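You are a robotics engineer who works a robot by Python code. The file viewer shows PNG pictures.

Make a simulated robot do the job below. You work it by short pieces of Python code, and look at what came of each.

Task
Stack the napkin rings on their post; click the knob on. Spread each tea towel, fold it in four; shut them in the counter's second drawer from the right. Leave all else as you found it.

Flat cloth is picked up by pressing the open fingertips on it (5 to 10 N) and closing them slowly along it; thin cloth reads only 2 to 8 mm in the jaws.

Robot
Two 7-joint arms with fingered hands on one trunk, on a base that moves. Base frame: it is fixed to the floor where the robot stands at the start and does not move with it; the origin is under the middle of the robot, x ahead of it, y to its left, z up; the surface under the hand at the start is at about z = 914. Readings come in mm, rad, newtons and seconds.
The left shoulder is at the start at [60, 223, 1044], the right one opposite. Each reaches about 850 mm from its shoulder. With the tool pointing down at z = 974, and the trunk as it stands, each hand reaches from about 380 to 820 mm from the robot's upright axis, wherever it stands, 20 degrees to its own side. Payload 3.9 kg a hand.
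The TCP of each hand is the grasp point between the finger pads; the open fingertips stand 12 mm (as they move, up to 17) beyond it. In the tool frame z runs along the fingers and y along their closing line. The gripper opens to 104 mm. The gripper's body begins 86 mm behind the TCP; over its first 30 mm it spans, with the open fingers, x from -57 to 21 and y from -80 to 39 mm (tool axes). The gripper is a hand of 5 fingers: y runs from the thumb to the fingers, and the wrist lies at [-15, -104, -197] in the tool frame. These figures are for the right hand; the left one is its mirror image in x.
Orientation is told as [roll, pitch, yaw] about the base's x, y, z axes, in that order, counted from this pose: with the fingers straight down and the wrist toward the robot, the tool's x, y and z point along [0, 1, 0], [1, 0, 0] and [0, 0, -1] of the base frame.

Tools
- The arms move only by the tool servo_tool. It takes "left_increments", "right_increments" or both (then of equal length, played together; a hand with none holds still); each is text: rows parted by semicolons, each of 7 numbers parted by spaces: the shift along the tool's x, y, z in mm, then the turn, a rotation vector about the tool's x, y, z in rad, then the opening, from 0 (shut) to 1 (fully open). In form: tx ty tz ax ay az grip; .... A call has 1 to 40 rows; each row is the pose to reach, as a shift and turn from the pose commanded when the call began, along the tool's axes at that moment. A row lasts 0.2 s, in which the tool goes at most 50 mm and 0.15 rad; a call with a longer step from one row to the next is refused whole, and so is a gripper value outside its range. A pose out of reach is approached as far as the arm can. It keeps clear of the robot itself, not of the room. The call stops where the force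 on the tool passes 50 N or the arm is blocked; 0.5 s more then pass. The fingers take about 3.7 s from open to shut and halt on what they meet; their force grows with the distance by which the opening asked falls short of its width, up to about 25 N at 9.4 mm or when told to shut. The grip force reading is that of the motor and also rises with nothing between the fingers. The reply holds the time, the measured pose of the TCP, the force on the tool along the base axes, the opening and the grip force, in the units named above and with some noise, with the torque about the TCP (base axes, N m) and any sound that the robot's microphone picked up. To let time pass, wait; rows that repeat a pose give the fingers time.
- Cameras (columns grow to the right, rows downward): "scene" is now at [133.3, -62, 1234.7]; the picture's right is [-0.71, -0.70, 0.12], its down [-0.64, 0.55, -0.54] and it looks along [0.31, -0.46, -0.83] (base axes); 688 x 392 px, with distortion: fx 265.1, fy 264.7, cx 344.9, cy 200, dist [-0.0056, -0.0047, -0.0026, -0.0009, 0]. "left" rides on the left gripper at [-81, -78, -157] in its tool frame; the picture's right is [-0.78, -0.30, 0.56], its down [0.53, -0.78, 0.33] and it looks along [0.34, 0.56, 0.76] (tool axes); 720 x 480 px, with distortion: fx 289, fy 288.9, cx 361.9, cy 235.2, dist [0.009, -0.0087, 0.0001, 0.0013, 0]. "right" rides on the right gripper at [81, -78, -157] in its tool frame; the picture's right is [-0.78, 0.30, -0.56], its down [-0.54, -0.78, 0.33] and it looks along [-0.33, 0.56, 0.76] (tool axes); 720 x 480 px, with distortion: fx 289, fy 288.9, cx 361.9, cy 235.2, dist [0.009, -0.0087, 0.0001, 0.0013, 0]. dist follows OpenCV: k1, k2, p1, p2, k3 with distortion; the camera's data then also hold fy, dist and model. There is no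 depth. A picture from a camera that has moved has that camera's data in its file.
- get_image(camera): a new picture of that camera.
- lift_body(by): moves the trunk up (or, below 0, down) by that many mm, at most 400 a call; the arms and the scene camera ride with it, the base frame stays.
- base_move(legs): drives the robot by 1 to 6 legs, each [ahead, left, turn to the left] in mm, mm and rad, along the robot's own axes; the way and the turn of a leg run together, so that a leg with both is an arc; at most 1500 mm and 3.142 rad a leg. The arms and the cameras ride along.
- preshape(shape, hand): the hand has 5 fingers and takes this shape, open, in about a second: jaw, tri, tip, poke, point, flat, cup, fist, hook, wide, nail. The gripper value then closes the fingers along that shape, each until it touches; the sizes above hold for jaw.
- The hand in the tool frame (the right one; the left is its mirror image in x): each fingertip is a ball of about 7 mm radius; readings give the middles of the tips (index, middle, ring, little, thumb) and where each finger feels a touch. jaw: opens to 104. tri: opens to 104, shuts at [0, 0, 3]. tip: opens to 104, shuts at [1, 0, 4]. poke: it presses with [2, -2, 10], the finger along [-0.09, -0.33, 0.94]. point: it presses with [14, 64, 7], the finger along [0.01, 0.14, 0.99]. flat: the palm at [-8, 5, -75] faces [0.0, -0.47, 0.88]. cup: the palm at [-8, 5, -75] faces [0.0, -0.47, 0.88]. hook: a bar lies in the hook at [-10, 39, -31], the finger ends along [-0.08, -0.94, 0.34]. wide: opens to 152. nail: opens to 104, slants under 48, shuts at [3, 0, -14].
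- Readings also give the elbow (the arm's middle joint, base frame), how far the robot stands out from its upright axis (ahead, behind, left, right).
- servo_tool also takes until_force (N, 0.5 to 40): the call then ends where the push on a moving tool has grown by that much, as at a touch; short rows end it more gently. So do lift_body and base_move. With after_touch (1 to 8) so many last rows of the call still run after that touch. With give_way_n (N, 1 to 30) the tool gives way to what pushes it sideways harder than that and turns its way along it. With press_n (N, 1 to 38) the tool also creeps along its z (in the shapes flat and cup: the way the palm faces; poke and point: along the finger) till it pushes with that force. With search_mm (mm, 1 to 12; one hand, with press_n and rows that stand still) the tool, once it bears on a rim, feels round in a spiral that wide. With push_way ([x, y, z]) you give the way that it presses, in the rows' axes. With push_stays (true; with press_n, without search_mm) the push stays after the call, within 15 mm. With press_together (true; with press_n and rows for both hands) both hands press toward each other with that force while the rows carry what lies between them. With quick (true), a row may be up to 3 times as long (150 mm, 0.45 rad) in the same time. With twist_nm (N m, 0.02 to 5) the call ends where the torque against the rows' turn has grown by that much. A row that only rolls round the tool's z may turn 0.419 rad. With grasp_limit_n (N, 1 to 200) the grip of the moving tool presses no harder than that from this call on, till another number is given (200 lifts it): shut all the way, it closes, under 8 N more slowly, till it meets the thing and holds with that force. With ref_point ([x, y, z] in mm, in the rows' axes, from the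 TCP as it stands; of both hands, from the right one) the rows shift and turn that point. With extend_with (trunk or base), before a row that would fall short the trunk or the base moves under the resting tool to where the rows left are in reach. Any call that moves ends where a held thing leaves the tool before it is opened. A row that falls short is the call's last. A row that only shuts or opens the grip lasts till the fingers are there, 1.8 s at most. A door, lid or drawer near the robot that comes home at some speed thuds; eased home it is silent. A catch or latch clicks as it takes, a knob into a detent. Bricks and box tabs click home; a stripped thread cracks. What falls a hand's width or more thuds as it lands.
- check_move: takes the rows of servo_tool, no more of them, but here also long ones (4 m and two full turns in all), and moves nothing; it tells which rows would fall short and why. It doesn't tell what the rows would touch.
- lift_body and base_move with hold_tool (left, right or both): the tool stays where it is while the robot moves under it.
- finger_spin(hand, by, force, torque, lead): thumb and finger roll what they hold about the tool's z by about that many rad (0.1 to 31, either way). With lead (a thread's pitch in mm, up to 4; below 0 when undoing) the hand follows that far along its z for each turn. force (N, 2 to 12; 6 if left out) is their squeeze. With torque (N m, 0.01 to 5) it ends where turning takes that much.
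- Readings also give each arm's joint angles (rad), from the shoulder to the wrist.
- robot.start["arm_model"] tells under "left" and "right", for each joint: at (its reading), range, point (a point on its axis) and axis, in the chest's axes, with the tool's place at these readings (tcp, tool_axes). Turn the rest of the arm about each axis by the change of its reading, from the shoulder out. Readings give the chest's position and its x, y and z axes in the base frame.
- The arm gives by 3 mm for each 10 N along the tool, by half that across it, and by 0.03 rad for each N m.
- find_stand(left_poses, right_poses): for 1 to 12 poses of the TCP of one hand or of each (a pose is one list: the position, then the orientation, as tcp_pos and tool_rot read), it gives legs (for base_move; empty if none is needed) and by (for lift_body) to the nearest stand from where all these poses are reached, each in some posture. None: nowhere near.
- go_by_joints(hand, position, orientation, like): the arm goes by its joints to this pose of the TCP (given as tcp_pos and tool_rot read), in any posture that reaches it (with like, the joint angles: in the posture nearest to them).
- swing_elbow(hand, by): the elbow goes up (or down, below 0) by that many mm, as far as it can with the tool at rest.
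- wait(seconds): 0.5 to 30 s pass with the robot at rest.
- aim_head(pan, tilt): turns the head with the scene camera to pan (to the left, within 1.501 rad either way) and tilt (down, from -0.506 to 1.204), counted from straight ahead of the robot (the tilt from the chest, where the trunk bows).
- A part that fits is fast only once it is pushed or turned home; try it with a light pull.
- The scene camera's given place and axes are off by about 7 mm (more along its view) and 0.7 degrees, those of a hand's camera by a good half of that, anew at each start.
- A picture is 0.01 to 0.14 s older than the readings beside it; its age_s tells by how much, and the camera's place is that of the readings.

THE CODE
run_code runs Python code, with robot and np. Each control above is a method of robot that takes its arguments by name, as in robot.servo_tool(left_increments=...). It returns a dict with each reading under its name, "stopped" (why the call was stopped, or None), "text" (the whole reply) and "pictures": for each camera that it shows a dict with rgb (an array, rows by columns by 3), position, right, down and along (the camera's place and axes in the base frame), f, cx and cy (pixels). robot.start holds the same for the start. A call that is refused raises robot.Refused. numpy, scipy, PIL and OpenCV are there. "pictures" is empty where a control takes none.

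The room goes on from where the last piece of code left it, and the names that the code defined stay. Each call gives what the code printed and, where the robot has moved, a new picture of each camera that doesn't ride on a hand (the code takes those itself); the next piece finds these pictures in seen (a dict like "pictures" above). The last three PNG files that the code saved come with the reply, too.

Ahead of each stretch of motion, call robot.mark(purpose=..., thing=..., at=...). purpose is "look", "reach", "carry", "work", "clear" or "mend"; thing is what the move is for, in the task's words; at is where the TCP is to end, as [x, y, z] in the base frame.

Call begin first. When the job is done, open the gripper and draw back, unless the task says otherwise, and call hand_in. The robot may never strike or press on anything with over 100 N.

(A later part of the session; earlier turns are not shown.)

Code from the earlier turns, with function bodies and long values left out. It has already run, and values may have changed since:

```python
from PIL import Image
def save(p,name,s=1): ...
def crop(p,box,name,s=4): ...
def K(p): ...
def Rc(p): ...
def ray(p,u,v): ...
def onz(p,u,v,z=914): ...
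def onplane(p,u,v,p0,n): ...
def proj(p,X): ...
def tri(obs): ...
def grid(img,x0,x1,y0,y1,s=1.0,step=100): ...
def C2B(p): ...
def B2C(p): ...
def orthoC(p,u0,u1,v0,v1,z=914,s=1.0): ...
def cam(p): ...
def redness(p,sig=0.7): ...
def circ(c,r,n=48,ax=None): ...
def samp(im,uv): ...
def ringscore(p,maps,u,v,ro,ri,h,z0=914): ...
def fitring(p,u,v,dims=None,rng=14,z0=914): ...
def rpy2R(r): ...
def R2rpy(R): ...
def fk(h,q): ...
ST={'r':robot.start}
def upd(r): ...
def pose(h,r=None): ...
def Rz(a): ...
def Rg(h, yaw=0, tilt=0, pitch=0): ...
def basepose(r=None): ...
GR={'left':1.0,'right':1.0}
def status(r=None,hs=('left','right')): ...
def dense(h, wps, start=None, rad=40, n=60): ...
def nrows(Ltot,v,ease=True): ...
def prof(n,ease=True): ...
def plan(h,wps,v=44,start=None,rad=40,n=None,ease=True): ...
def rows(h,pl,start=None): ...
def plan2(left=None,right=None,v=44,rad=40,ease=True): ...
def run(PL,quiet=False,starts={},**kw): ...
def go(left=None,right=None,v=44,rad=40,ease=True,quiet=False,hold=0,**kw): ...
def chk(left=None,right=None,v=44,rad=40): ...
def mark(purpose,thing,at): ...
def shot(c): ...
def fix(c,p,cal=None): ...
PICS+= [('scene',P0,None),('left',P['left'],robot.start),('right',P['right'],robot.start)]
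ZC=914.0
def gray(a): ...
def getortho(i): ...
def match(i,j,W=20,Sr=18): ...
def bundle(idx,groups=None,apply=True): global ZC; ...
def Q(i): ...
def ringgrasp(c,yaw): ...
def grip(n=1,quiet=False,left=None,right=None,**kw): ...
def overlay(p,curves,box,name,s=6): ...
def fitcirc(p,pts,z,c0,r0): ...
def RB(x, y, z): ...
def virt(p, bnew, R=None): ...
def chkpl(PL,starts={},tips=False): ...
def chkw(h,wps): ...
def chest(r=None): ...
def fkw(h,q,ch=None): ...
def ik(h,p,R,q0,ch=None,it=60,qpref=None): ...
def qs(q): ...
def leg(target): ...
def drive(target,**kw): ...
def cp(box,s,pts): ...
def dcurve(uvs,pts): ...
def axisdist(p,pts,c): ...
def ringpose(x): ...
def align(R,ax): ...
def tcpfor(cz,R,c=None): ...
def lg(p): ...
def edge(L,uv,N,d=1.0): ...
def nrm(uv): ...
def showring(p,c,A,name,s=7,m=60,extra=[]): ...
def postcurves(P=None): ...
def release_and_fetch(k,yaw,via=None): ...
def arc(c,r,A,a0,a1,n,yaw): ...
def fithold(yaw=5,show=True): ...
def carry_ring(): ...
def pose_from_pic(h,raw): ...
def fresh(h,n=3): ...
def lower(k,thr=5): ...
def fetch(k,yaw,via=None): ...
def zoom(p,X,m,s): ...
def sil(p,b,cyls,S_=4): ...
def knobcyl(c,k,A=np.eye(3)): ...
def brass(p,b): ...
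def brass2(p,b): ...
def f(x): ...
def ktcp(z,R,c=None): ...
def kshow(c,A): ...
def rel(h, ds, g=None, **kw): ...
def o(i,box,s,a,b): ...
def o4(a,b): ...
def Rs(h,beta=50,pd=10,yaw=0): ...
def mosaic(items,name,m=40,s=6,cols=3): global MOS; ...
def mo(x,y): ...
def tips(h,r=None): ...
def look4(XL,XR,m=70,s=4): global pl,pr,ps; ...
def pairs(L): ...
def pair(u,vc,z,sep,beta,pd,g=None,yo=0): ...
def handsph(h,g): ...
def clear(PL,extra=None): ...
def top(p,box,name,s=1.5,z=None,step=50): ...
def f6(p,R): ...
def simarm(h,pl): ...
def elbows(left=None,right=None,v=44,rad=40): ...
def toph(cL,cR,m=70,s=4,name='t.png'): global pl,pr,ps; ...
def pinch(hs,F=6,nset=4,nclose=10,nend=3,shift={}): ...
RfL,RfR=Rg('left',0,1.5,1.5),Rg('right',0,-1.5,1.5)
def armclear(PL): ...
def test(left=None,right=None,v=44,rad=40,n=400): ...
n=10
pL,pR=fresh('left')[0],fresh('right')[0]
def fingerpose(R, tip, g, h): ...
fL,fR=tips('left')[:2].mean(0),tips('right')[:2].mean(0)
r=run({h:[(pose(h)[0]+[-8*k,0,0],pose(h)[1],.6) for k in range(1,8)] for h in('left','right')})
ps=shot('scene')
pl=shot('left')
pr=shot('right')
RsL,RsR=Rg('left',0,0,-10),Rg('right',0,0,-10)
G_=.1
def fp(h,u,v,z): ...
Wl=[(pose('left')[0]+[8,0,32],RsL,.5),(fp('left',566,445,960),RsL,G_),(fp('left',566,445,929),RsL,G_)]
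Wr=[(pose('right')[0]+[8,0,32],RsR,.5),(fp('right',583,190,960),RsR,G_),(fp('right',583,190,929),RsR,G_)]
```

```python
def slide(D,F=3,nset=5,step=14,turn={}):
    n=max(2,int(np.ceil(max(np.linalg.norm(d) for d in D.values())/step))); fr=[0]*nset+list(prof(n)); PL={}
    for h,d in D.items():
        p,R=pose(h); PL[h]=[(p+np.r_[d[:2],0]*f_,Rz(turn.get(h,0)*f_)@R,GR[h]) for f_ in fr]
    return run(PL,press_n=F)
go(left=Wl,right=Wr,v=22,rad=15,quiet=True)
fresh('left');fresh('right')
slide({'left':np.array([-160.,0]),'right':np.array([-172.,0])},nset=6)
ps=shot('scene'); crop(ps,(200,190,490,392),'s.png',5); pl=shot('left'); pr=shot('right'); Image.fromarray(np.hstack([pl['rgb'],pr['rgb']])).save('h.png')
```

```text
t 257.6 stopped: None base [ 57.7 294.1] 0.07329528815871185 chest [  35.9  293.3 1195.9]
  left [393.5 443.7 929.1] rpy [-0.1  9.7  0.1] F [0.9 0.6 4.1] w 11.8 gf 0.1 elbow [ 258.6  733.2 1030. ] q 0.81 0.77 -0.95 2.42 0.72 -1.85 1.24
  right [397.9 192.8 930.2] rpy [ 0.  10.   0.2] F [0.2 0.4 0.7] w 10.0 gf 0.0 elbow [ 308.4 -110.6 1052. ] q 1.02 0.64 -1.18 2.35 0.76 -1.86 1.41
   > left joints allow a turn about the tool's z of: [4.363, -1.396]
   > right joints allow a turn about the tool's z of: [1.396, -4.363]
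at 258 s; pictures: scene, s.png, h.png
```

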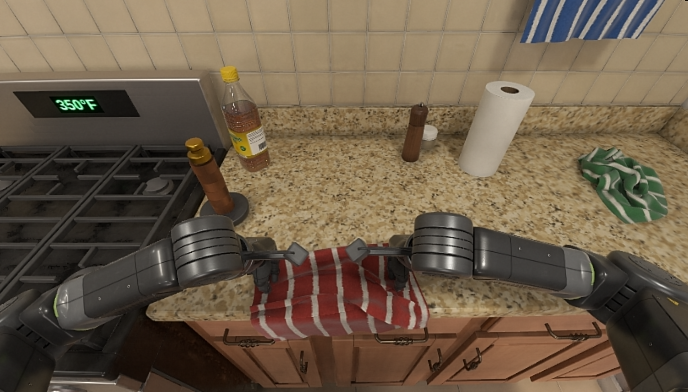

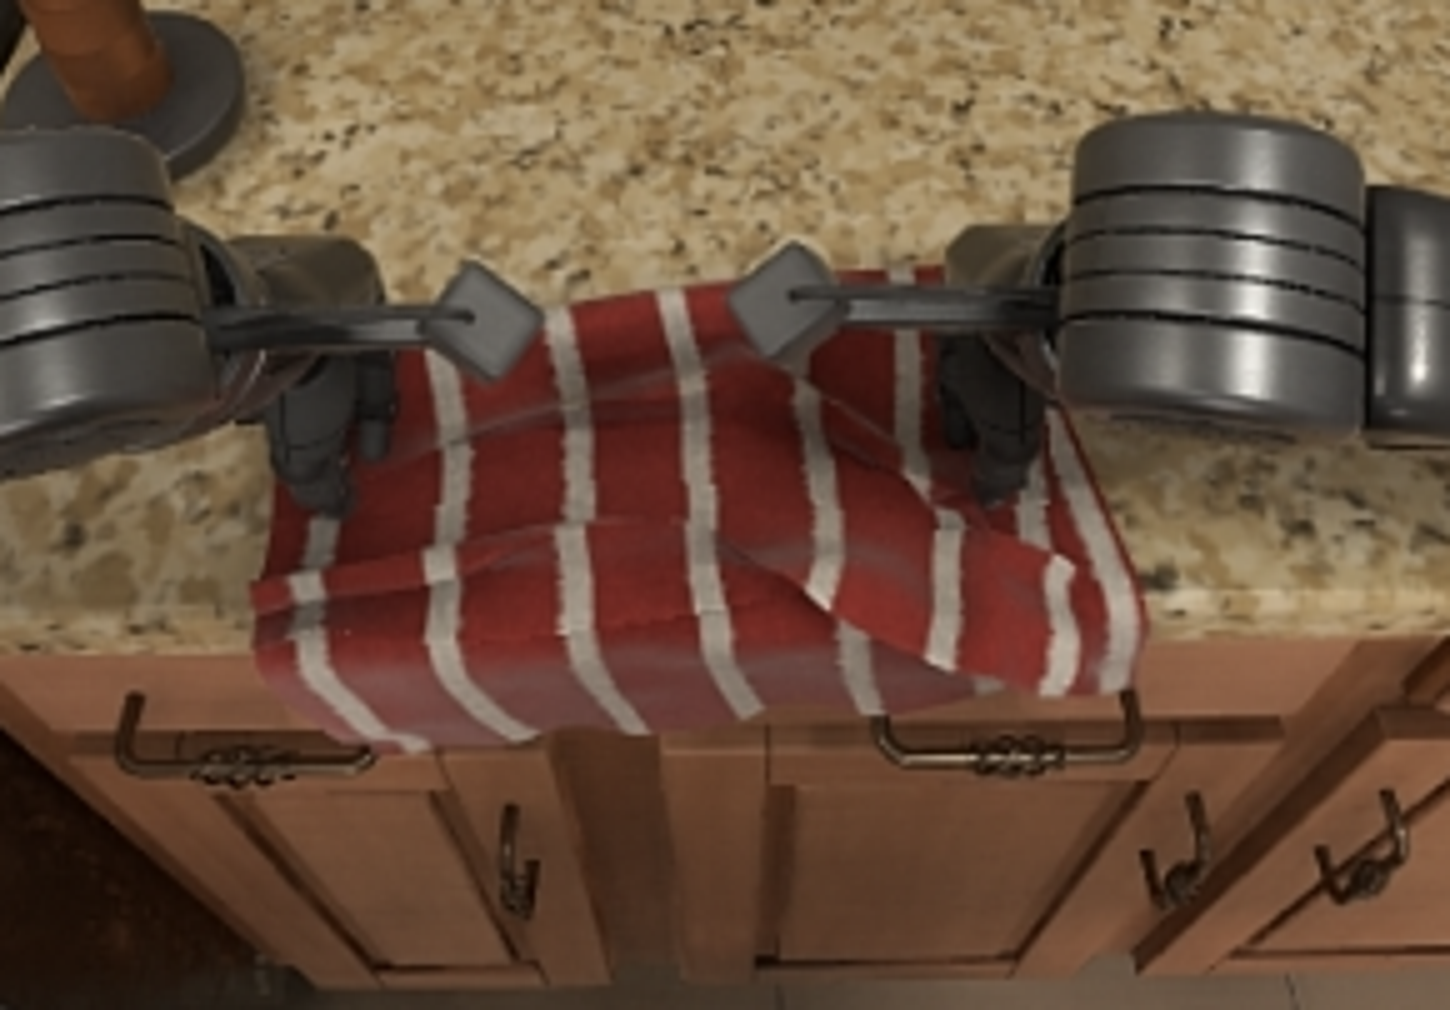

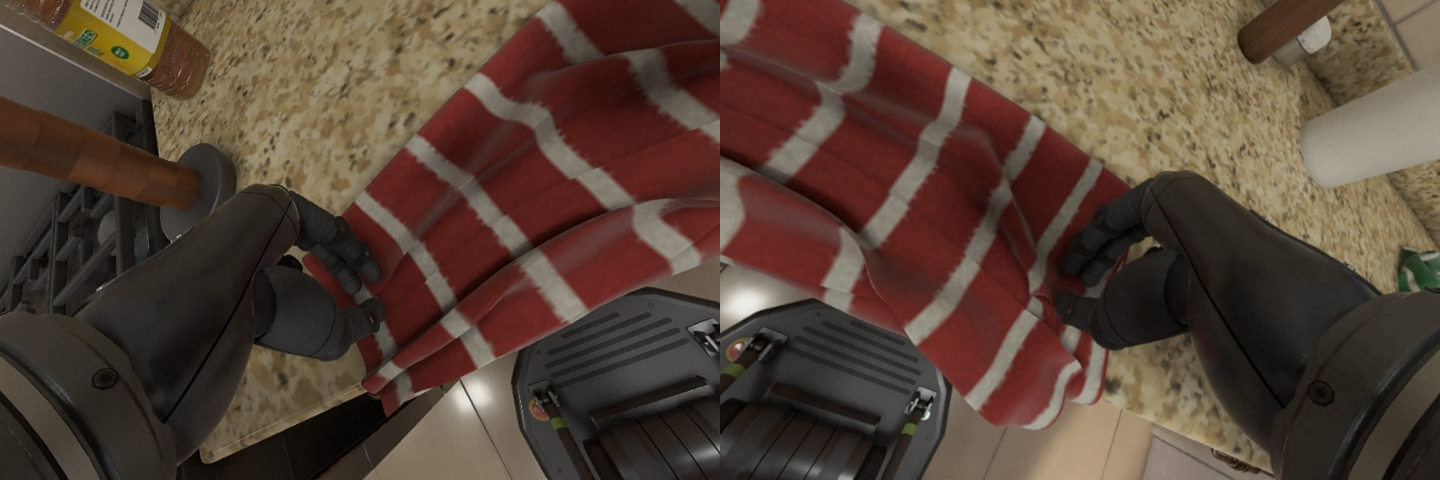

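```python
r=upd(robot.servo_tool(right_increments='; '.join(['0 0 0 0 0 0 .1']*5),press_n=3))
r=upd(robot.base_move(legs=[[-42,0,0]])); status()
ps=shot('scene'); crop(ps,(200,190,490,392),'s.png',5); pl=shot('left'); pr=shot('right'); Image.fromarray(np.hstack([pl['rgb'],pr['rgb']])).save('h.png')
```

```text
t 261.9 stopped: None base [ 17.9 294.7] -0.09859205038053527 chest [  -6.8  293.4 1195.9]
  left [350.6 443.7 929.1] rpy [0.  9.8 0.1] F [ 0.6 -0.1  3.1] w 11.2 gf 0.0 elbow [ 215.9  733.  1030. ] q 0.81 0.77 -0.95 2.42 0.72 -1.85 1.24
  right [356.  192.5 928.9] rpy [0.1 9.9 0.2] F [ 1.  -0.2  4.8] w 9.6 gf 0.1 elbow [ 265.  -112.1 1052. ] q 1.01 0.64 -1.18 2.35 0.75 -1.85 1.41
at 263 s; pictures: scene, s.png, h.png
```

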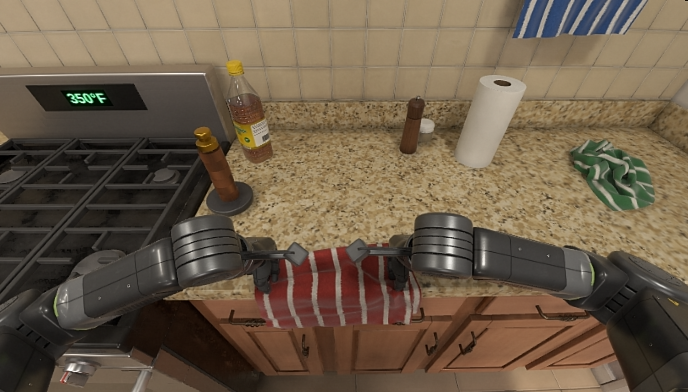

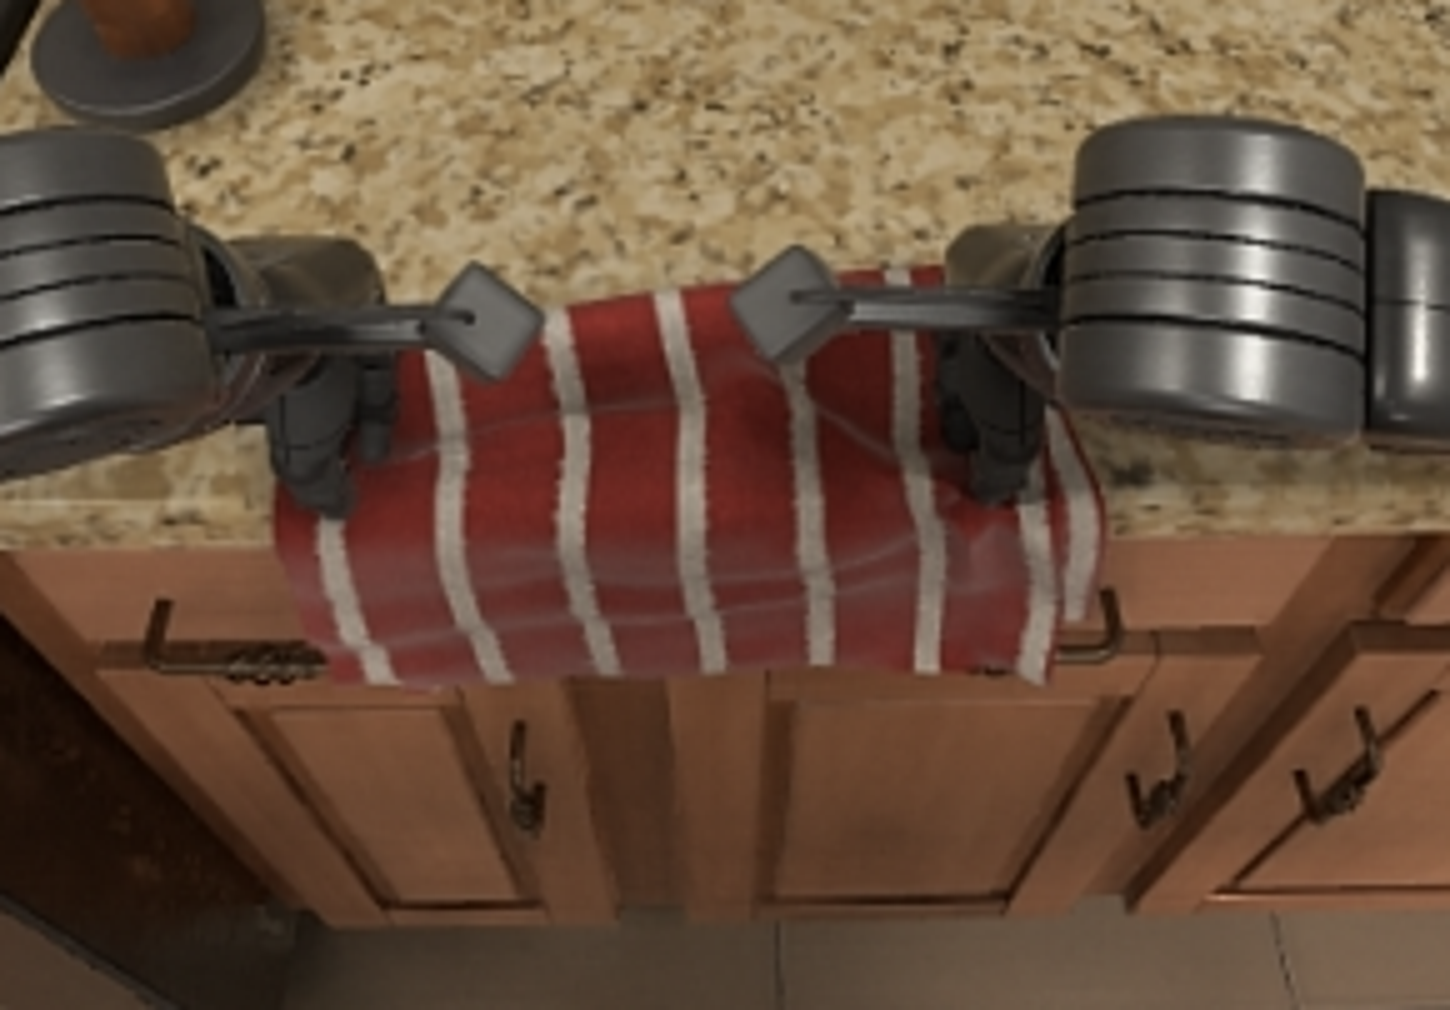

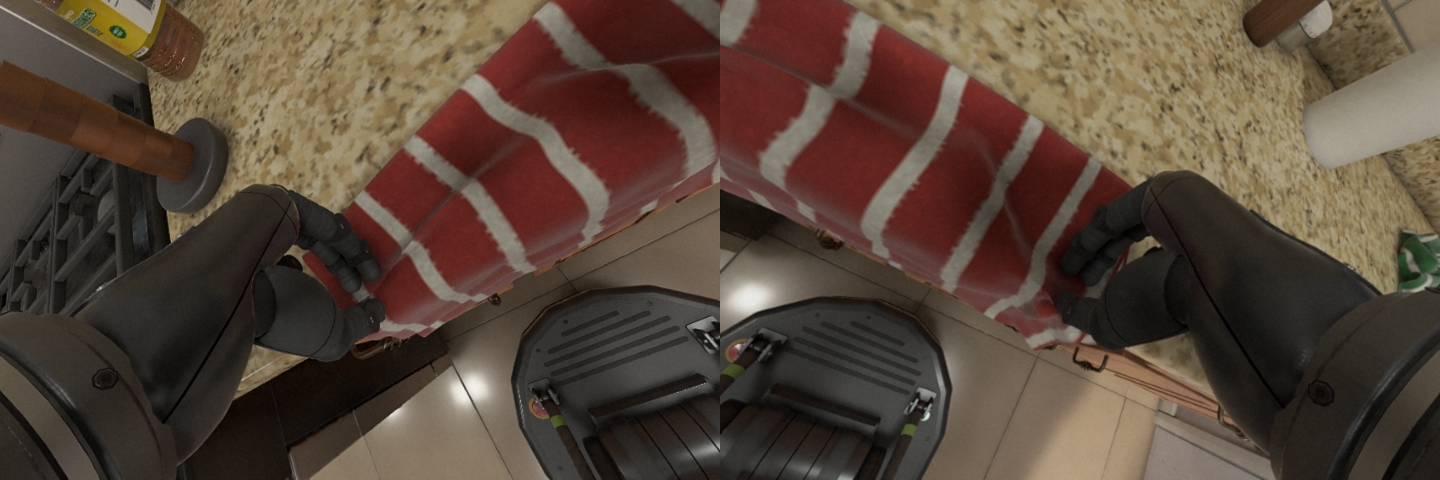

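```python
fresh('left');fresh('right')
slide({'left':np.array([245.,2]),'right':np.array([230.,-6])},nset=0,F=3.5,step=16)
ps=shot('scene'); top(ps,(320,720,80,540),'t.png',s=2.2); toph((520,390),(520,250),m=140,s=2.4,name='t2.png')
```

```text
t 267.1 stopped: None base [ 17.9 294.7] -0.09859205038053527 chest [  -7.1  293.3 1195.9]
  left [595.3 445.7 929.5] rpy [-0.3  9.6 -0.1] F [-2.1 -0.6  8.4] w 10.8 gf 0.1 elbow [ 301.4  648.9 1061. ] q 1.09 0.47 -0.93 1.45 0.74 -1.51 0.72
  right [585.5 187.  928.9] rpy [0.2 9.8 0.3] F [-0.6  0.7  8. ] w 9.8 gf 0.0 elbow [ 317.3  -49.5 1082. ] q 1.19 0.43 -1.10 1.46 0.80 -1.49 0.87
   > left joints allow a turn about the tool's z of: [1.571, -1.745]
   > right joints allow a turn about the tool's z of: [1.571, -1.745]
at 267 s; pictures: scene, t.png, t2.png
```

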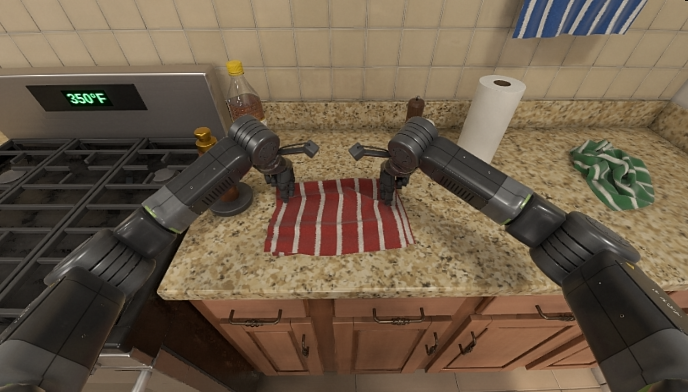

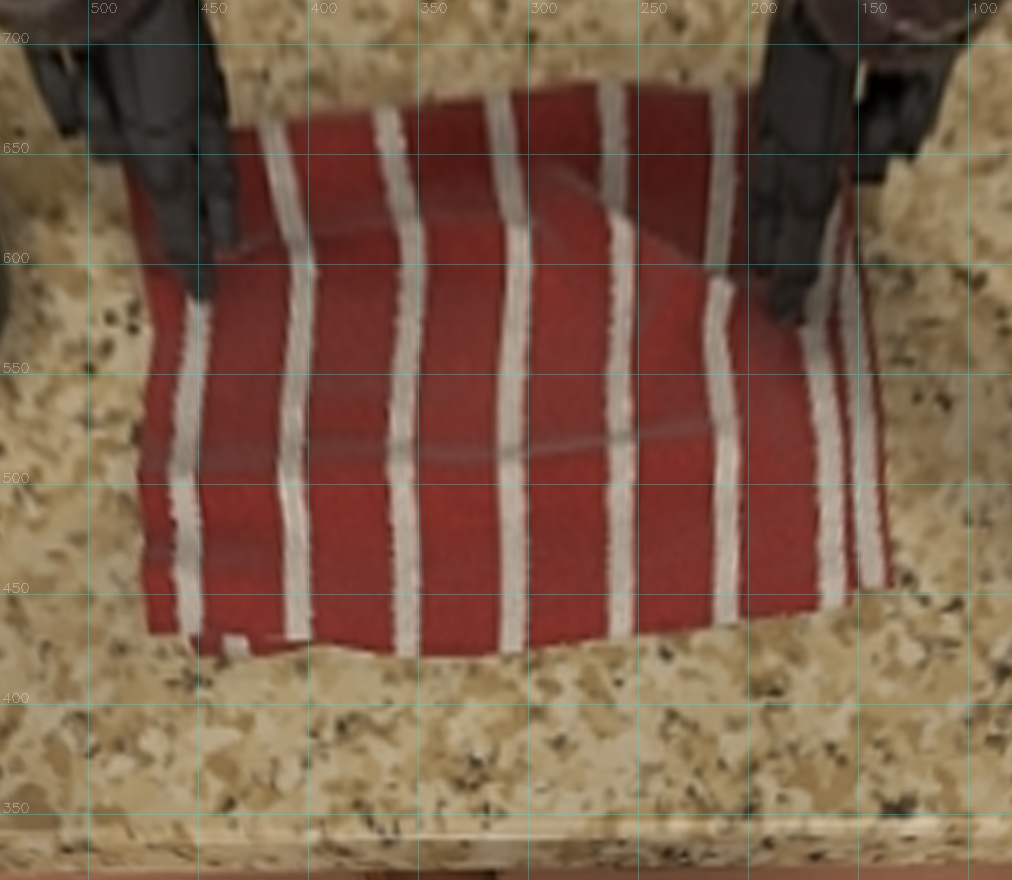

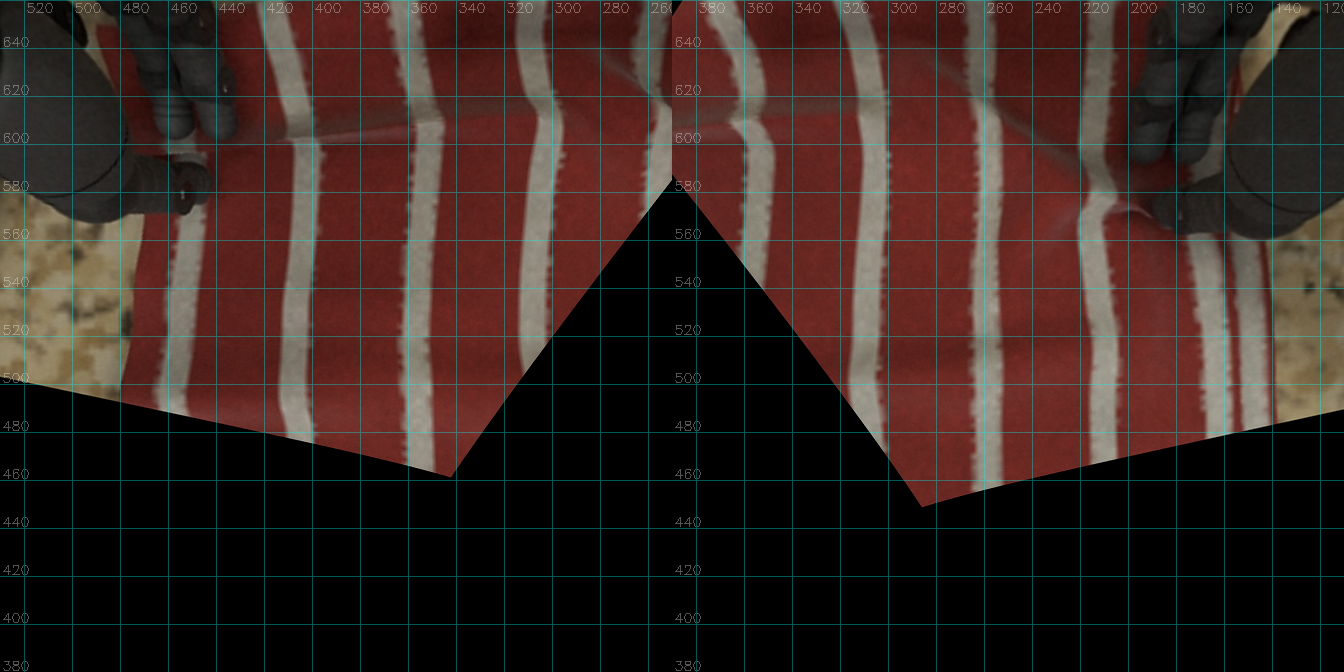

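```python
X=(335,-217,800); cand=[]
for i,(c,p,_) in enumerate(PICS):
    q=Q(i); d=Rc(q).T@(np.array(X)-q['position']); uv=proj(q,X)[0]
    if d[2]>0 and 45<uv[0]<q['rgb'].shape[1]-45 and 15<uv[1]<q['rgb'].shape[0]-15 and q['position'][0]<300: cand.append((i,c,q['position'].round().tolist()))
print(cand)
mosaic([(Q(i),X) for i in(0,6,10)]+[(Q(cand[k][0]),X) for k in(-1,-8,-12)],'m.png',m=60,s=4)
```

```text
[(0, 'scene', [164.0, -16.0, 1272.0]), (6, 'scene', [140.0, -18.0, 1240.0]), (10, 'scene', [170.0, 6.0, 1265.0]), (36, 'scene', [130.0, 481.0, 1400.0]), (39, 'scene', [128.0, 480.0, 1401.0]), (42, 'scene', [127.0, 479.0, 1401.0]), (45, 'scene', [131.0, 481.0, 1401.0]), (61, 'scene', [147.0, 293.0, 1396.0]), (64, 'scene', [150.0, 293.0, 1396.0]), (65, 'scene', [146.0, 293.0, 1396.0]), (68, 'scene', [147.0, 293.0, 1396.0]), (84, 'scene', [146.0, 293.0, 1405.0]), (87, 'scene', [144.0, 293.0, 1407.0]), (90, 'scene', [144.0, 293.0, 1408.0]), (91, 'scene', [144.0, 293.0, 1408.0]), (94, 'scene', [144.0, 293.0, 1408.0]), (97, 'scene', [144.0, 293.0, 1407.0]), (100, 'scene', [143.0, 293.0, 1408.0]), (103, 'scene', [100.0, 293.0, 1408.0]), (106, 'scene', [100.0, 293.0, 1408.0]), (107, 'scene', [100.0, 293.0, 1408.0])]
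at 267 s; pictures: m.png
```

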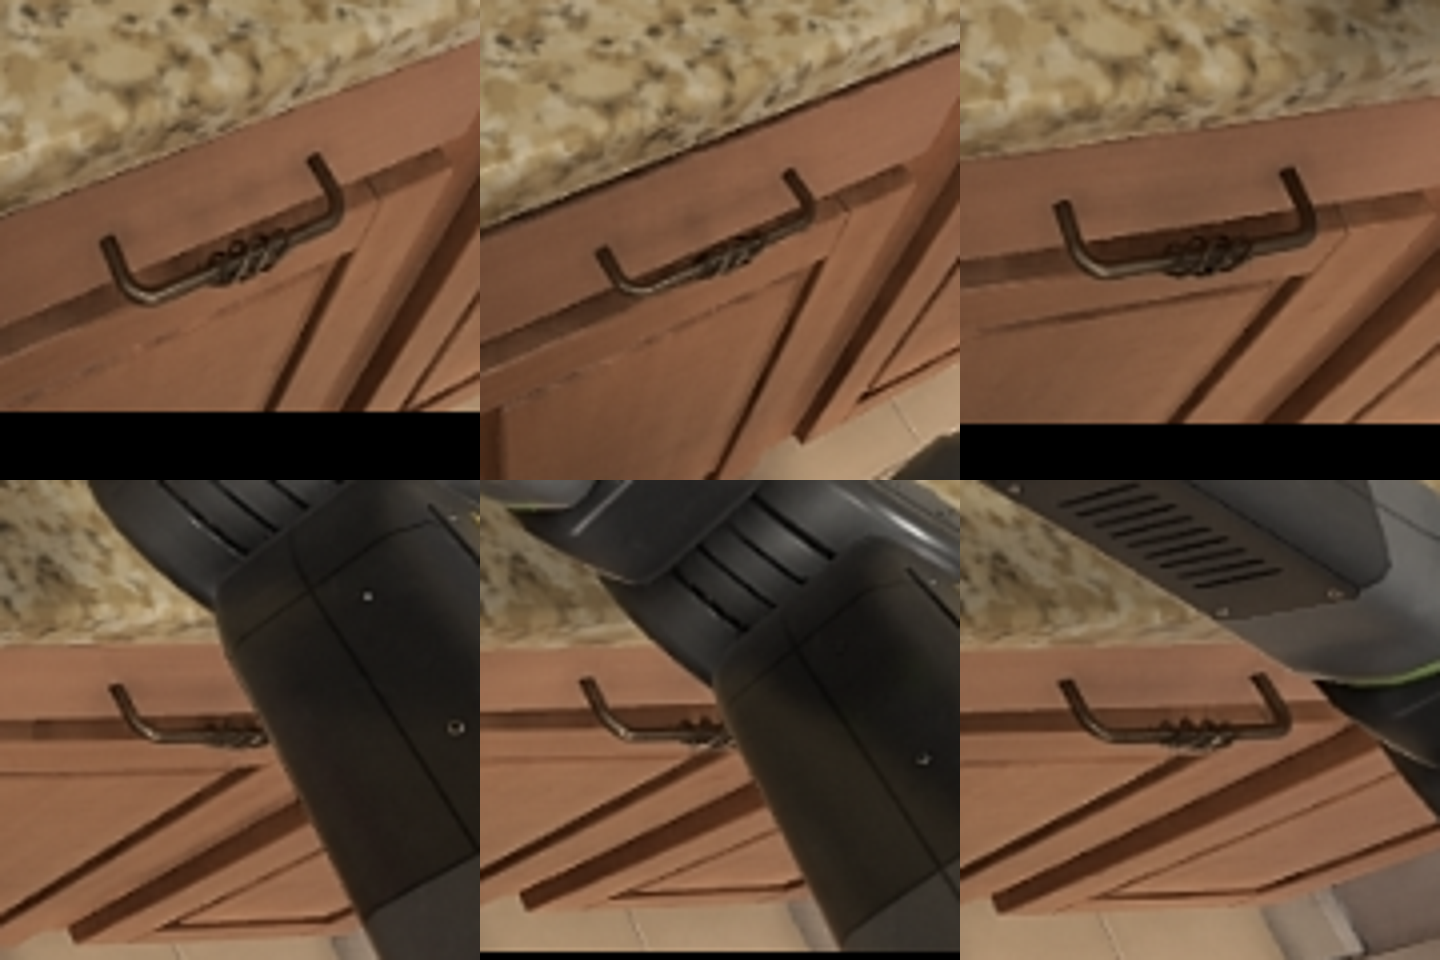

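```python
print('footL',*tri([mo(108,241),mo(602,251),mo(1062,205),mo(116,688),mo(587,681),mo(1067,683)]))
print('footR',*tri([mo(315,157),mo(790,173),mo(1289,171),mo(1259,678)]))
print('orn',*tri([mo(249,258),mo(732,254),mo(1209,255),mo(1196,734)]))
print('bendL',*tri([mo(148,297),mo(636,290),mo(1104,271),mo(154,735),mo(624,733),mo(1110,735)]))
ob=[mo(185,284),mo(670,279),mo(1140,266),mo(185,737),mo(655,734),mo(1135,735)]
def linefit(obs):
    A=[];b=[]
    for p,u,v in obs:
        o_,d=ray(p,u,v); n=np.array([d[2],-d[0]]);n/=np.linalg.norm(n);A.append(n);b.append(n@o_[[0,2]])
    return np.linalg.lstsq(np.array(A),np.array(b),rcond=None)[0]
print('bar line',linefit(ob))
for pitch in(55,65):
  R=Rg('right',0,0,pitch); off=R@[-10,39,-31]
  for bn in[(18,295,0),(-30,250,-15),(-200,100,0),(-250,60,0)]:
    bar=np.array([328,-217,795.]); W=[((450,100,1000),Rg('right',0,0,20)),virt(bar-off+[-60,0,60],bn,R),virt(bar-off,bn,R),virt(bar-off-[170,0,0],bn,R),virt(bar-off-[340,0,0],bn,R)]
    print(pitch,bn,chkw('right',W)[:250])
```

```text
footL [ 363.9 -164.8  785.4] [0.2, 0.1, 0.5, 0.5, 0.1, 0.5]
footR [ 366.  -278.7  783.6] [0.5, 0.1, 0.5, 1.1]
orn [ 336.  -224.2  782.8] [0.7, 0.5, 0.2, 0.1]
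bendL [ 335.  -170.9  787.8] [0.3, 2.3, 2.4, 0.3, 1.6, 1.1]
bar line [334.2 787.7]
55 (18, 295, 0) right hand would fall short: row 2 (row 2: joint 4 at its end (1 is at the shoulder); short by 349.0 mm and 0.524 rad; another posture of the arm reaches the last pose; with extend_with the robot looks for a place from which the rows are in reach)
55 (-30, 250, -15) every row is in reach
55 (-200, 100, 0) every row is in reach
55 (-250, 60, 0) every row is in reach
65 (18, 295, 0) right hand would fall short: row 2 (row 2: joint 4 at its end (1 is at the shoulder); short by 346.0 mm and 0.681 rad; another posture of the arm reaches the last pose; with extend_with the robot looks for a place from which the rows are in reach)
65 (-30, 250, -15) every row is in reach
65 (-200, 100, 0) every row is in reach
65 (-250, 60, 0) every row is in reach
at 267 s; pictures: scene
```

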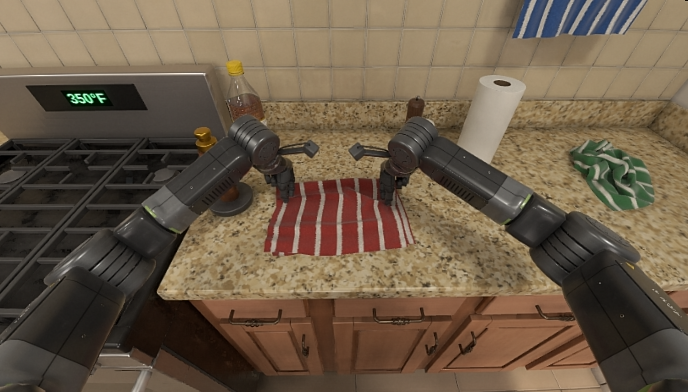

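```python
BAR=np.array([335,-222,785.]); RH=Rg('right',0,0,62); offH=RH@[-10,39,-31]; TH_=BAR-offH; print(TH_)
W=[((560,150,990),Rg('right',0,0,0)),((430,-190,1000),Rg('right',-20,0,35)),(TH_+[-75,0,70],RH),(TH_,RH),(TH_-[340,0,0],RH)]
PL=plan2(right=W); print(len(PL['right']))
r=robot.check_move(right_increments=rows('right',PL['right'][::2]+PL['right'][-1:])); print(r['text'][:400])
for x in simarm('right',PL['right'])[::3]: print(x[:3].round(),qs(x[3:]))
```

```text
[ 344.1 -212.   736. ]
28
every row is in reach
right fingertips at the last pose, as now bent (base frame): [[-45.0, -199.0, 743.0], [-50.0, -216.0, 743.0], [-113.0, -213.0, 753.0], [-123.0, -222.0, 755.0], [-60.0, -203.0, 720.0]]
[ 308.  -66. 1086.] 1.18 0.49 -1.09 1.56 0.78 -1.50 0.89
[ 237. -164. 1097.] 1.10 0.85 -1.02 2.01 0.66 -1.47 1.03
[ 116. -239. 1137.] 0.87 1.30 -0.95 2.24 0.47 -1.20 1.22
[  15. -253. 1234.] 0.67 1.74 -1.06 2.28 -0.02 -0.85 1.79
[   1. -251. 1238.] 0.63 1.79 -1.62 2.14 -1.07 -1.02 2.62
[  47. -251. 1143.] 0.44 1.46 -1.93 1.65 -1.50 -1.62 2.96
[  81. -216. 1048.] 0.39 1.13 -1.90 1.18 -1.44 -1.66 3.00
[  45. -214. 1036.] 0.15 1.12 -1.89 1.16 -1.44 -1.89 3.00
[ -22. -198. 1018.] -0.25 1.03 -1.69 1.00 -1.50 -2.01 3.00
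[ -98. -163. 1007.] -0.60 0.86 -1.25 0.72 -1.70 -2.01 3.00
at 267 s; pictures: scene
```

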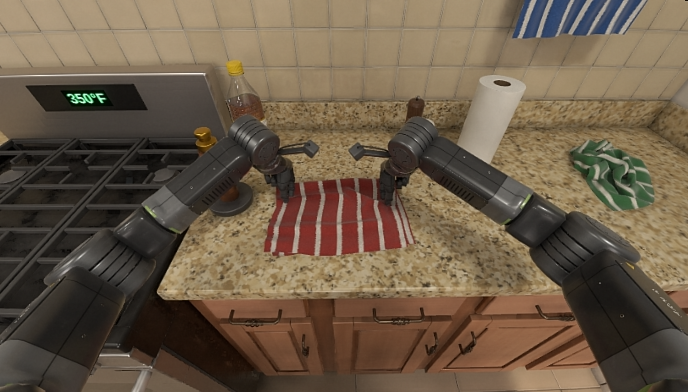

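```python
for bn in[(-270,0,0),(-270,60,0),(-270,-60,0)]:
    W=[((570,150,1010),Rg('right',0,0,0)),virt((250,-212,950),bn,Rg('right',0,0,45)),virt(TH_+[-50,0,50],bn,RH),virt(TH_,bn,RH),virt(TH_-[340,0,0],bn,RH)]
    PL=plan2(right=W); print(bn,chkpl({'right':PL['right'][::2]+PL['right'][-1:]})[:300])
    for x in simarm('right',PL['right'])[3::3]: print('  ',(x[:3]-[18,295,0]).round(),qs(x[3:]))
print('island',onz(Q(3),553/2,430/2,ZC),onz(Q(3),100/2,778/2,ZC),onz(Q(3),598/2,662/2,0),onz(Q(3),545/2,783/2,0))
```

```text
(-270, 0, 0) every row is in reach
   [ 250. -424. 1089.] 1.13 0.71 -1.06 1.92 0.58 -1.43 1.02
   [ 177. -469. 1055.] 0.84 0.90 -1.11 2.13 -0.03 -1.16 1.30
   [ 131. -459. 1001.] 0.53 0.86 -1.11 1.90 -0.83 -0.95 1.77
   [ 151. -377.  941.] 0.49 0.54 -1.18 1.20 -1.50 -0.96 2.41
   [ 130. -374.  929.] 0.41 0.54 -1.21 1.17 -1.57 -1.05 2.48
   [  56. -418.  936.] 0.16 0.69 -1.24 1.49 -1.61 -1.25 2.35
   [   1. -436.  947.] -0.05 0.76 -1.31 1.63 -1.73 -1.46 2.31
(-270, 60, 0) every row is in reach
   [ 242. -433. 1090.] 1.12 0.75 -1.05 1.92 0.60 -1.40 1.00
   [ 148. -494. 1070.] 0.79 1.03 -1.04 2.12 0.01 -1.03 1.30
   [ 100. -483. 1017.] 0.42 0.97 -0.96 1.88 -0.87 -0.81 1.87
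   [ 130. -398.  945.] 0.42 0.62 -1.03 1.17 -1.65 -0.86 2.56
   [ 109. -396.  934.] 0.34 0.61 -1.06 1.14 -1.71 -0.97 2.62
   [  30. -439.  950.] 0.05 0.77 -1.06 1.47 -1.71 -1.16 2.50
   [ -24. -458.  970.] -0.18 0.85 -1.11 1.60 -1.80 -1.38 2.47
(-270, -60, 0) every row is in reach
   [ 257. -414. 1088.] 1.14 0.67 -1.07 1.91 0.57 -1.45 1.04
   [ 207. -440. 1044.] 0.90 0.78 -1.17 2.11 -0.07 -1.27 1.31
   [ 167. -426.  989.] 0.64 0.72 -1.26 1.88 -0.80 -1.10 1.71
   [ 176. -347.  940.] 0.58 0.45 -1.33 1.18 -1.37 -1.06 2.31
   [ 155. -344.  926.] 0.49 0.44 -1.36 1.15 -1.44 -1.15 2.37
   [  87. -387.  922.] 0.28 0.58 -1.42 1.48 -1.51 -1.36 2.24
   [  32. -404.  923.] 0.09 0.64 -1.50 1.61 -1.65 -1.55 2.18
island [-713.5 1635.1  913.8] [-686.3  424.1  913.8] [-784.  1676.2    0. ] [-774.9 1195.4    0. ]
at 267 s; pictures: scene
```

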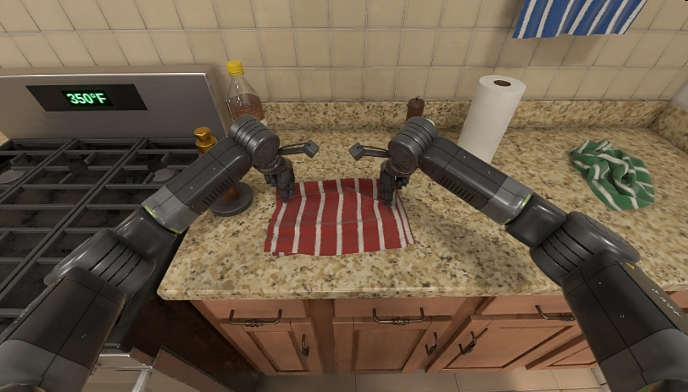

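```python
mark('clear','red tea towel',(560,150,1020))
go(left=[(pose('left')[0]+[0,0,40],),((585,450,1030),Rg('left',-45,0,0),.6)],right=[(pose('right')[0]+[0,0,40],),((540,120,1010),Rg('right',0,0,15),1.)],quiet=True)
ps=shot('scene'); top(ps,(320,720,80,540),'t.png',s=2.0); RED1=ps
mark('reach','second drawer from the right',TH_)
drive((-255,-20,0))
r=upd(robot.preshape(shape='hook',hand='right')); GR['right']=1.; print(r['right_fingertips'])
upd(robot.aim_head(pan=-0.3,tilt=0.85))
fresh('right')
W=[((270,-212,900),Rg('right',0,0,50)),(TH_+[-45,0,62],RH)]
print(chkpl(plan2(right=W+[(TH_,RH),(TH_-[340,0,0],RH)])))
go(right=W)
fresh('right'); print(tips('right'))
ps=shot('scene'); pr=shot('right'); save(pr,'r.png',1.6); mosaic([(ps,BAR)],'m.png',m=70,s=6,cols=1)
```

```text
t 273.0 stopped: None base [-256.9  -25.3] 0.015999508645629483 chest [-273.9  -22.8 1195.9]
  left [ 316.8  134.  1024.6] rpy [  0.1   0.3 -45. ] F [-0.1  0.2  0.1] w 60.8 gf 0.1 elbow [  25.9  368.7 1091. ] q 1.17 0.58 -0.77 1.50 1.20 -1.42 -0.12
  right [ 271.7 -196.3 1005.7] rpy [ -0.  -14.7   0.1] F [-0.1 -0.7  0.2] w 97.2 gf 0.1 elbow [ -20.3 -468.2 1089. ] q 1.10 0.80 -1.04 2.07 0.53 -1.44 1.07
[[8.5, 34.4, -15.0], [-11.1, 39.8, -7.7], [-28.2, 32.3, -15.2], [-47.5, 22.8, -29.2], [49.1, 49.6, -42.0]]
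every row is in reach
t 278.9 stopped: None base [-256.9  -25.3] 0.015999508645629483 chest [-274.7  -22.8 1196.1]
  right [ 300.1 -211.7  798.2] rpy [  0.  -62.1  -0. ] F [ 0.1 -1.6 -0.1] w 39.8 gf 0.1 elbow [-106.3 -417.7  948. ] q 0.48 0.61 -1.23 1.42 -1.38 -1.04 2.24
   > right joints allow a turn about the tool's z of: [2.793, -2.269]
[[ 299.7 -203.9  835.8]
 [ 308.  -223.1  836.2]
 [ 299.8 -239.8  833.9]
 [ 283.5 -259.3  832. ]
 [ 285.7 -162.6  861. ]]
at 279 s; pictures: scene, t.png, r.png, m.png
```

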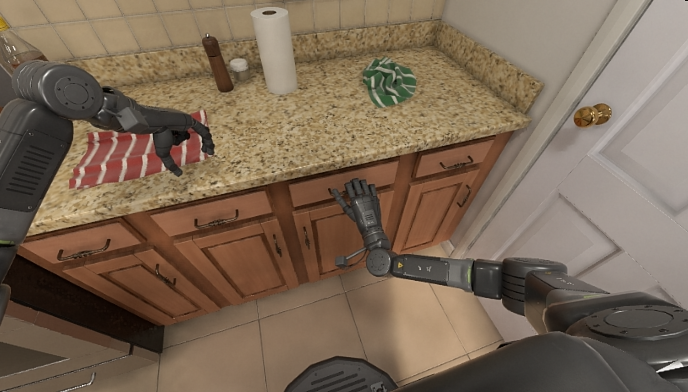

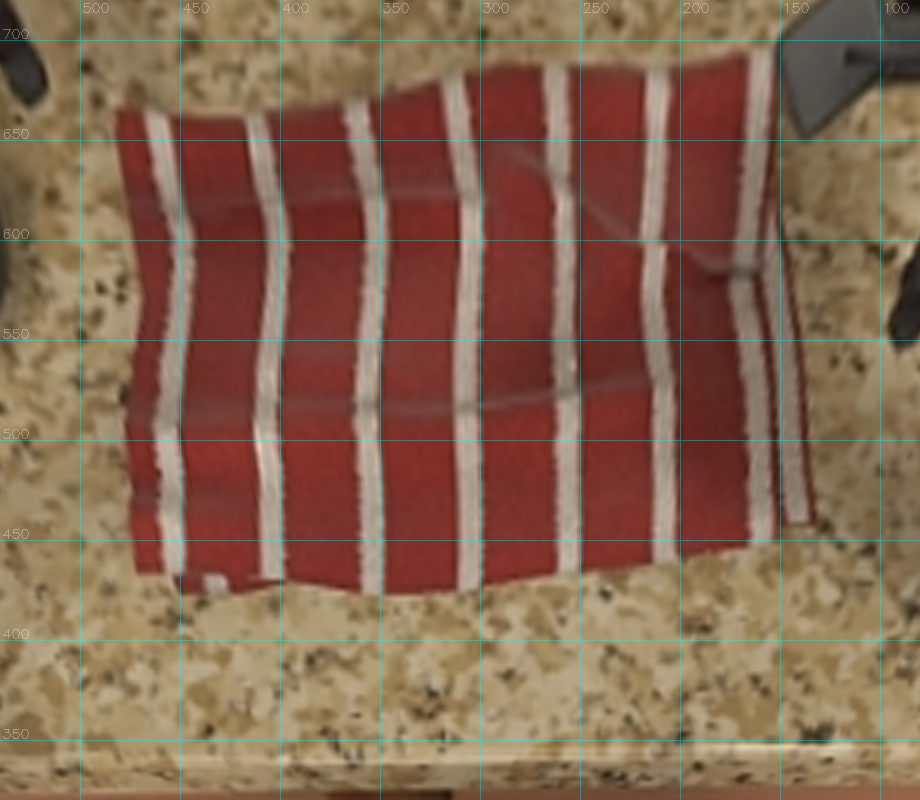

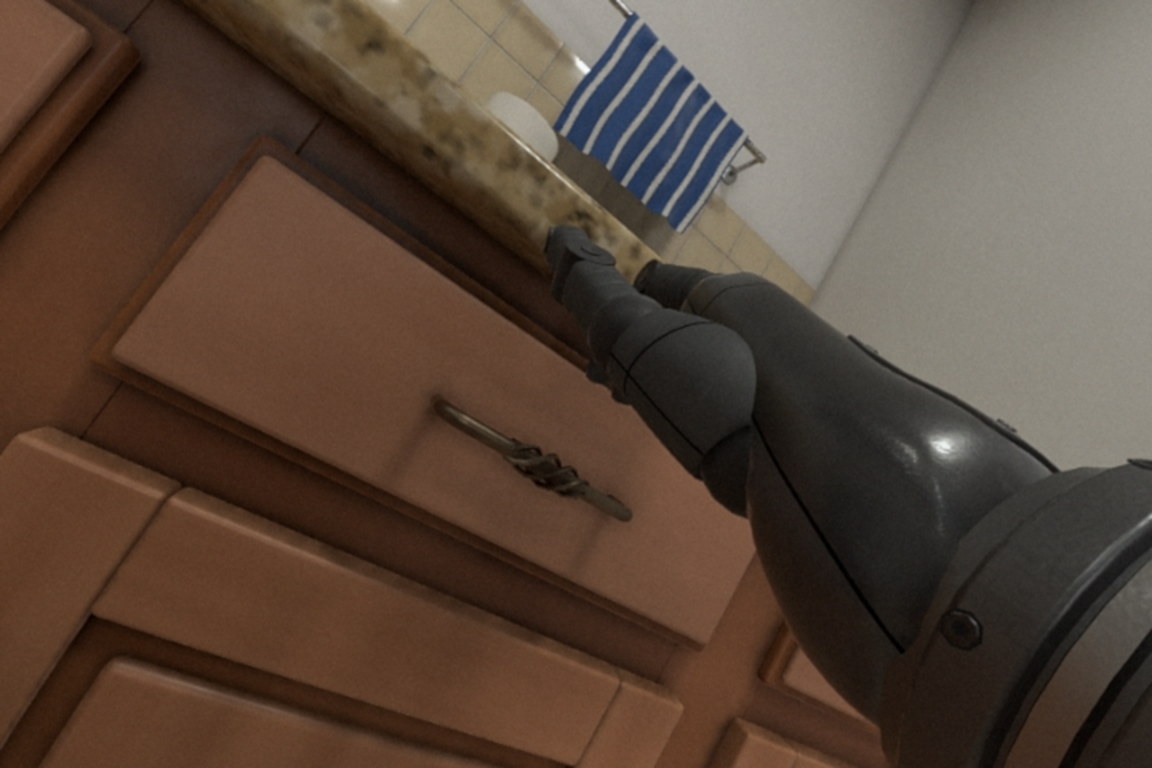

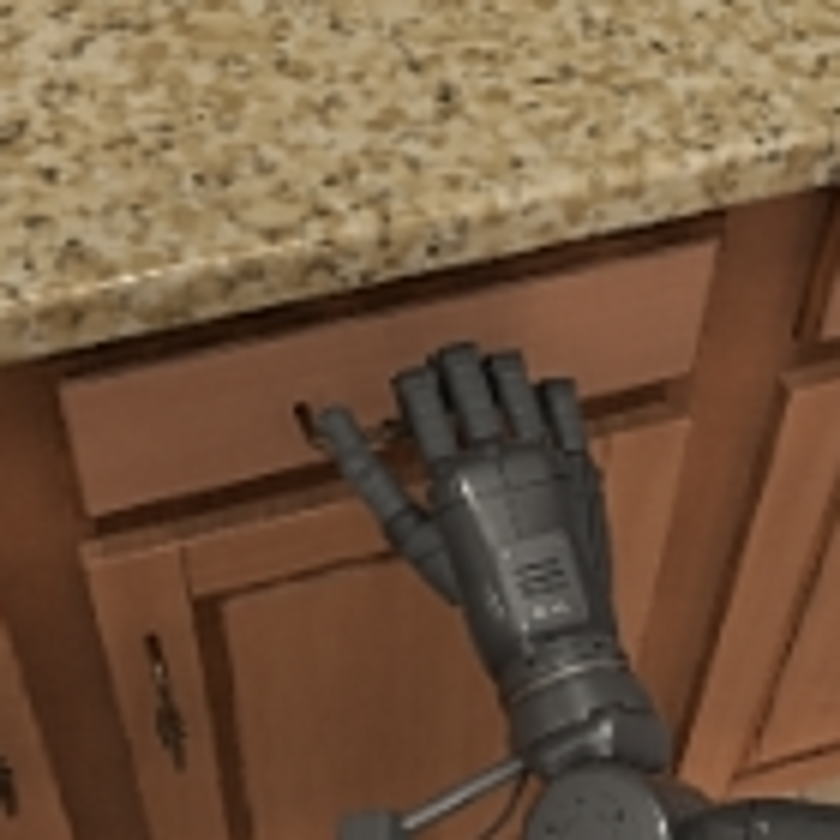

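```python
print('orn',*tri([(pr,546/1.6-.5,471/1.6-.5),(Q(0),*proj(Q(0),[336,-224.2,782.8])[0]),(Q(68),*proj(Q(68),[336,-224.2,782.8])[0])]))
print('bar in hand view at u=335',onplane(pr,490/1.6-.5,436/1.6-.5,[335,0,0],[1,0,0]),onplane(pr,600/1.6-.5,501/1.6-.5,[335,0,0],[1,0,0]))
for nm,(a_,b_) in dict(TL=(263,157),BL=(112,354),BR=(704,646)).items(): print(nm,onplane(pr,a_/1.6-.5,b_/1.6-.5,[365,0,0],[1,0,0]))
r=upd(robot.preshape(shape='tri',hand='right')); GR['right']=1.
RH=Rg('right',0,0,70); BAR=np.array([335,-191,784.5]); TH_=BAR+RH@[0,0,9]
fresh('right')
W=[(TH_-RH@[0,0,35],RH,.32)]
go(right=W,v=8,hold=6); print(ST['r']['right_gripper_width'])
```

```text
orn [ 335.3 -221.9  785.3] [1.4, 1.2, 0.2]
bar in hand view at u=335 [ 335.  -188.1  786. ] [ 335.  -253.5  785.4]
TL [365.  -46.9 837.2]
BL [365.  -46.9 737.4]
BR [ 365.  -388.7  736.4]
t 282.9 stopped: None base [-256.9  -25.3] 0.015999508645629483 chest [-274.5  -22.7 1196.1]
  right [ 310.7 -191.3  792.7] rpy [ -0.4 -69.9   0.4] F [ 0.2 -1.6 -0.1] w 33.2 gf 0.3 elbow [ -92.1 -381.1  933. ] q 0.51 0.48 -1.27 1.20 -1.55 -1.15 2.39
   > right joints allow a turn about the tool's z of: [2.443, -1.571]
33.2
at 283 s; pictures: scene
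```

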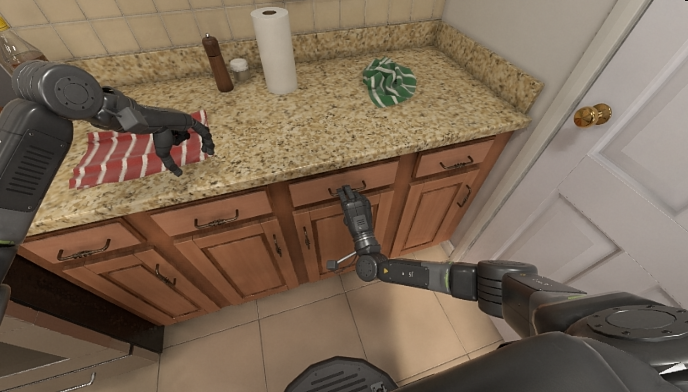

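```python
fresh('right'); TH_=np.array([335,-190,785.5])+RH@[0,0,9]
go(right=[(TH_,RH,.3)],v=12,quiet=True)
r=grip(right=0,grasp_limit_n=200)
mark('work','second drawer from the right',TH_-[340,0,0])
p,R=fresh('right')
ds=[3,8,16,28,45,65,90,115,140,165,190,210,225,235,240]
r=run({'right':[(p-[d,0,0],R,0) for d in ds]},give_way_n=12)
ps=shot('scene'); save(ps,'s.png',2)
```

```text
t 286.2 stopped: None base [-256.8  -25.3] 0.015999508645629483 chest [-273.2  -22.6 1196. ]
  right [ 344.9 -189.7  780.9] rpy [  0.4 -70.1  -0.4] F [ 1.5 -1.6 -0.3] w 0.0 gf 25.1 elbow [ -70.6 -351.8  933. ] q 0.57 0.39 -1.28 1.00 -1.58 -1.13 2.50
   > right_touch: [[7.8, 5.3, -11.5], -, -, -, [0.2, -0.9, -1.9]]
   > right joints allow a turn about the tool's z of: [2.269, -5.061]
t 289.7 stopped: None base [-256.9  -25.3] 0.015999508645629483 chest [-274.5  -23.7 1196. ]
  right [ 105.9 -192.8  780.8] rpy [  0.7 -70.4  -0.8] F [ 3.1 -4.3 -2.5] w 0.0 gf 25.0 elbow [-206.8 -434.   928. ] q 0.12 0.67 -1.33 1.62 -1.73 -1.46 2.22
   > right_touch: [[8.2, 4.3, -10.7], -, -, -, [-0.2, -0.8, -2.7]]
   > right joints allow a turn about the tool's z of: [1.745, -4.363]
at 290 s; pictures: scene, s.png
```

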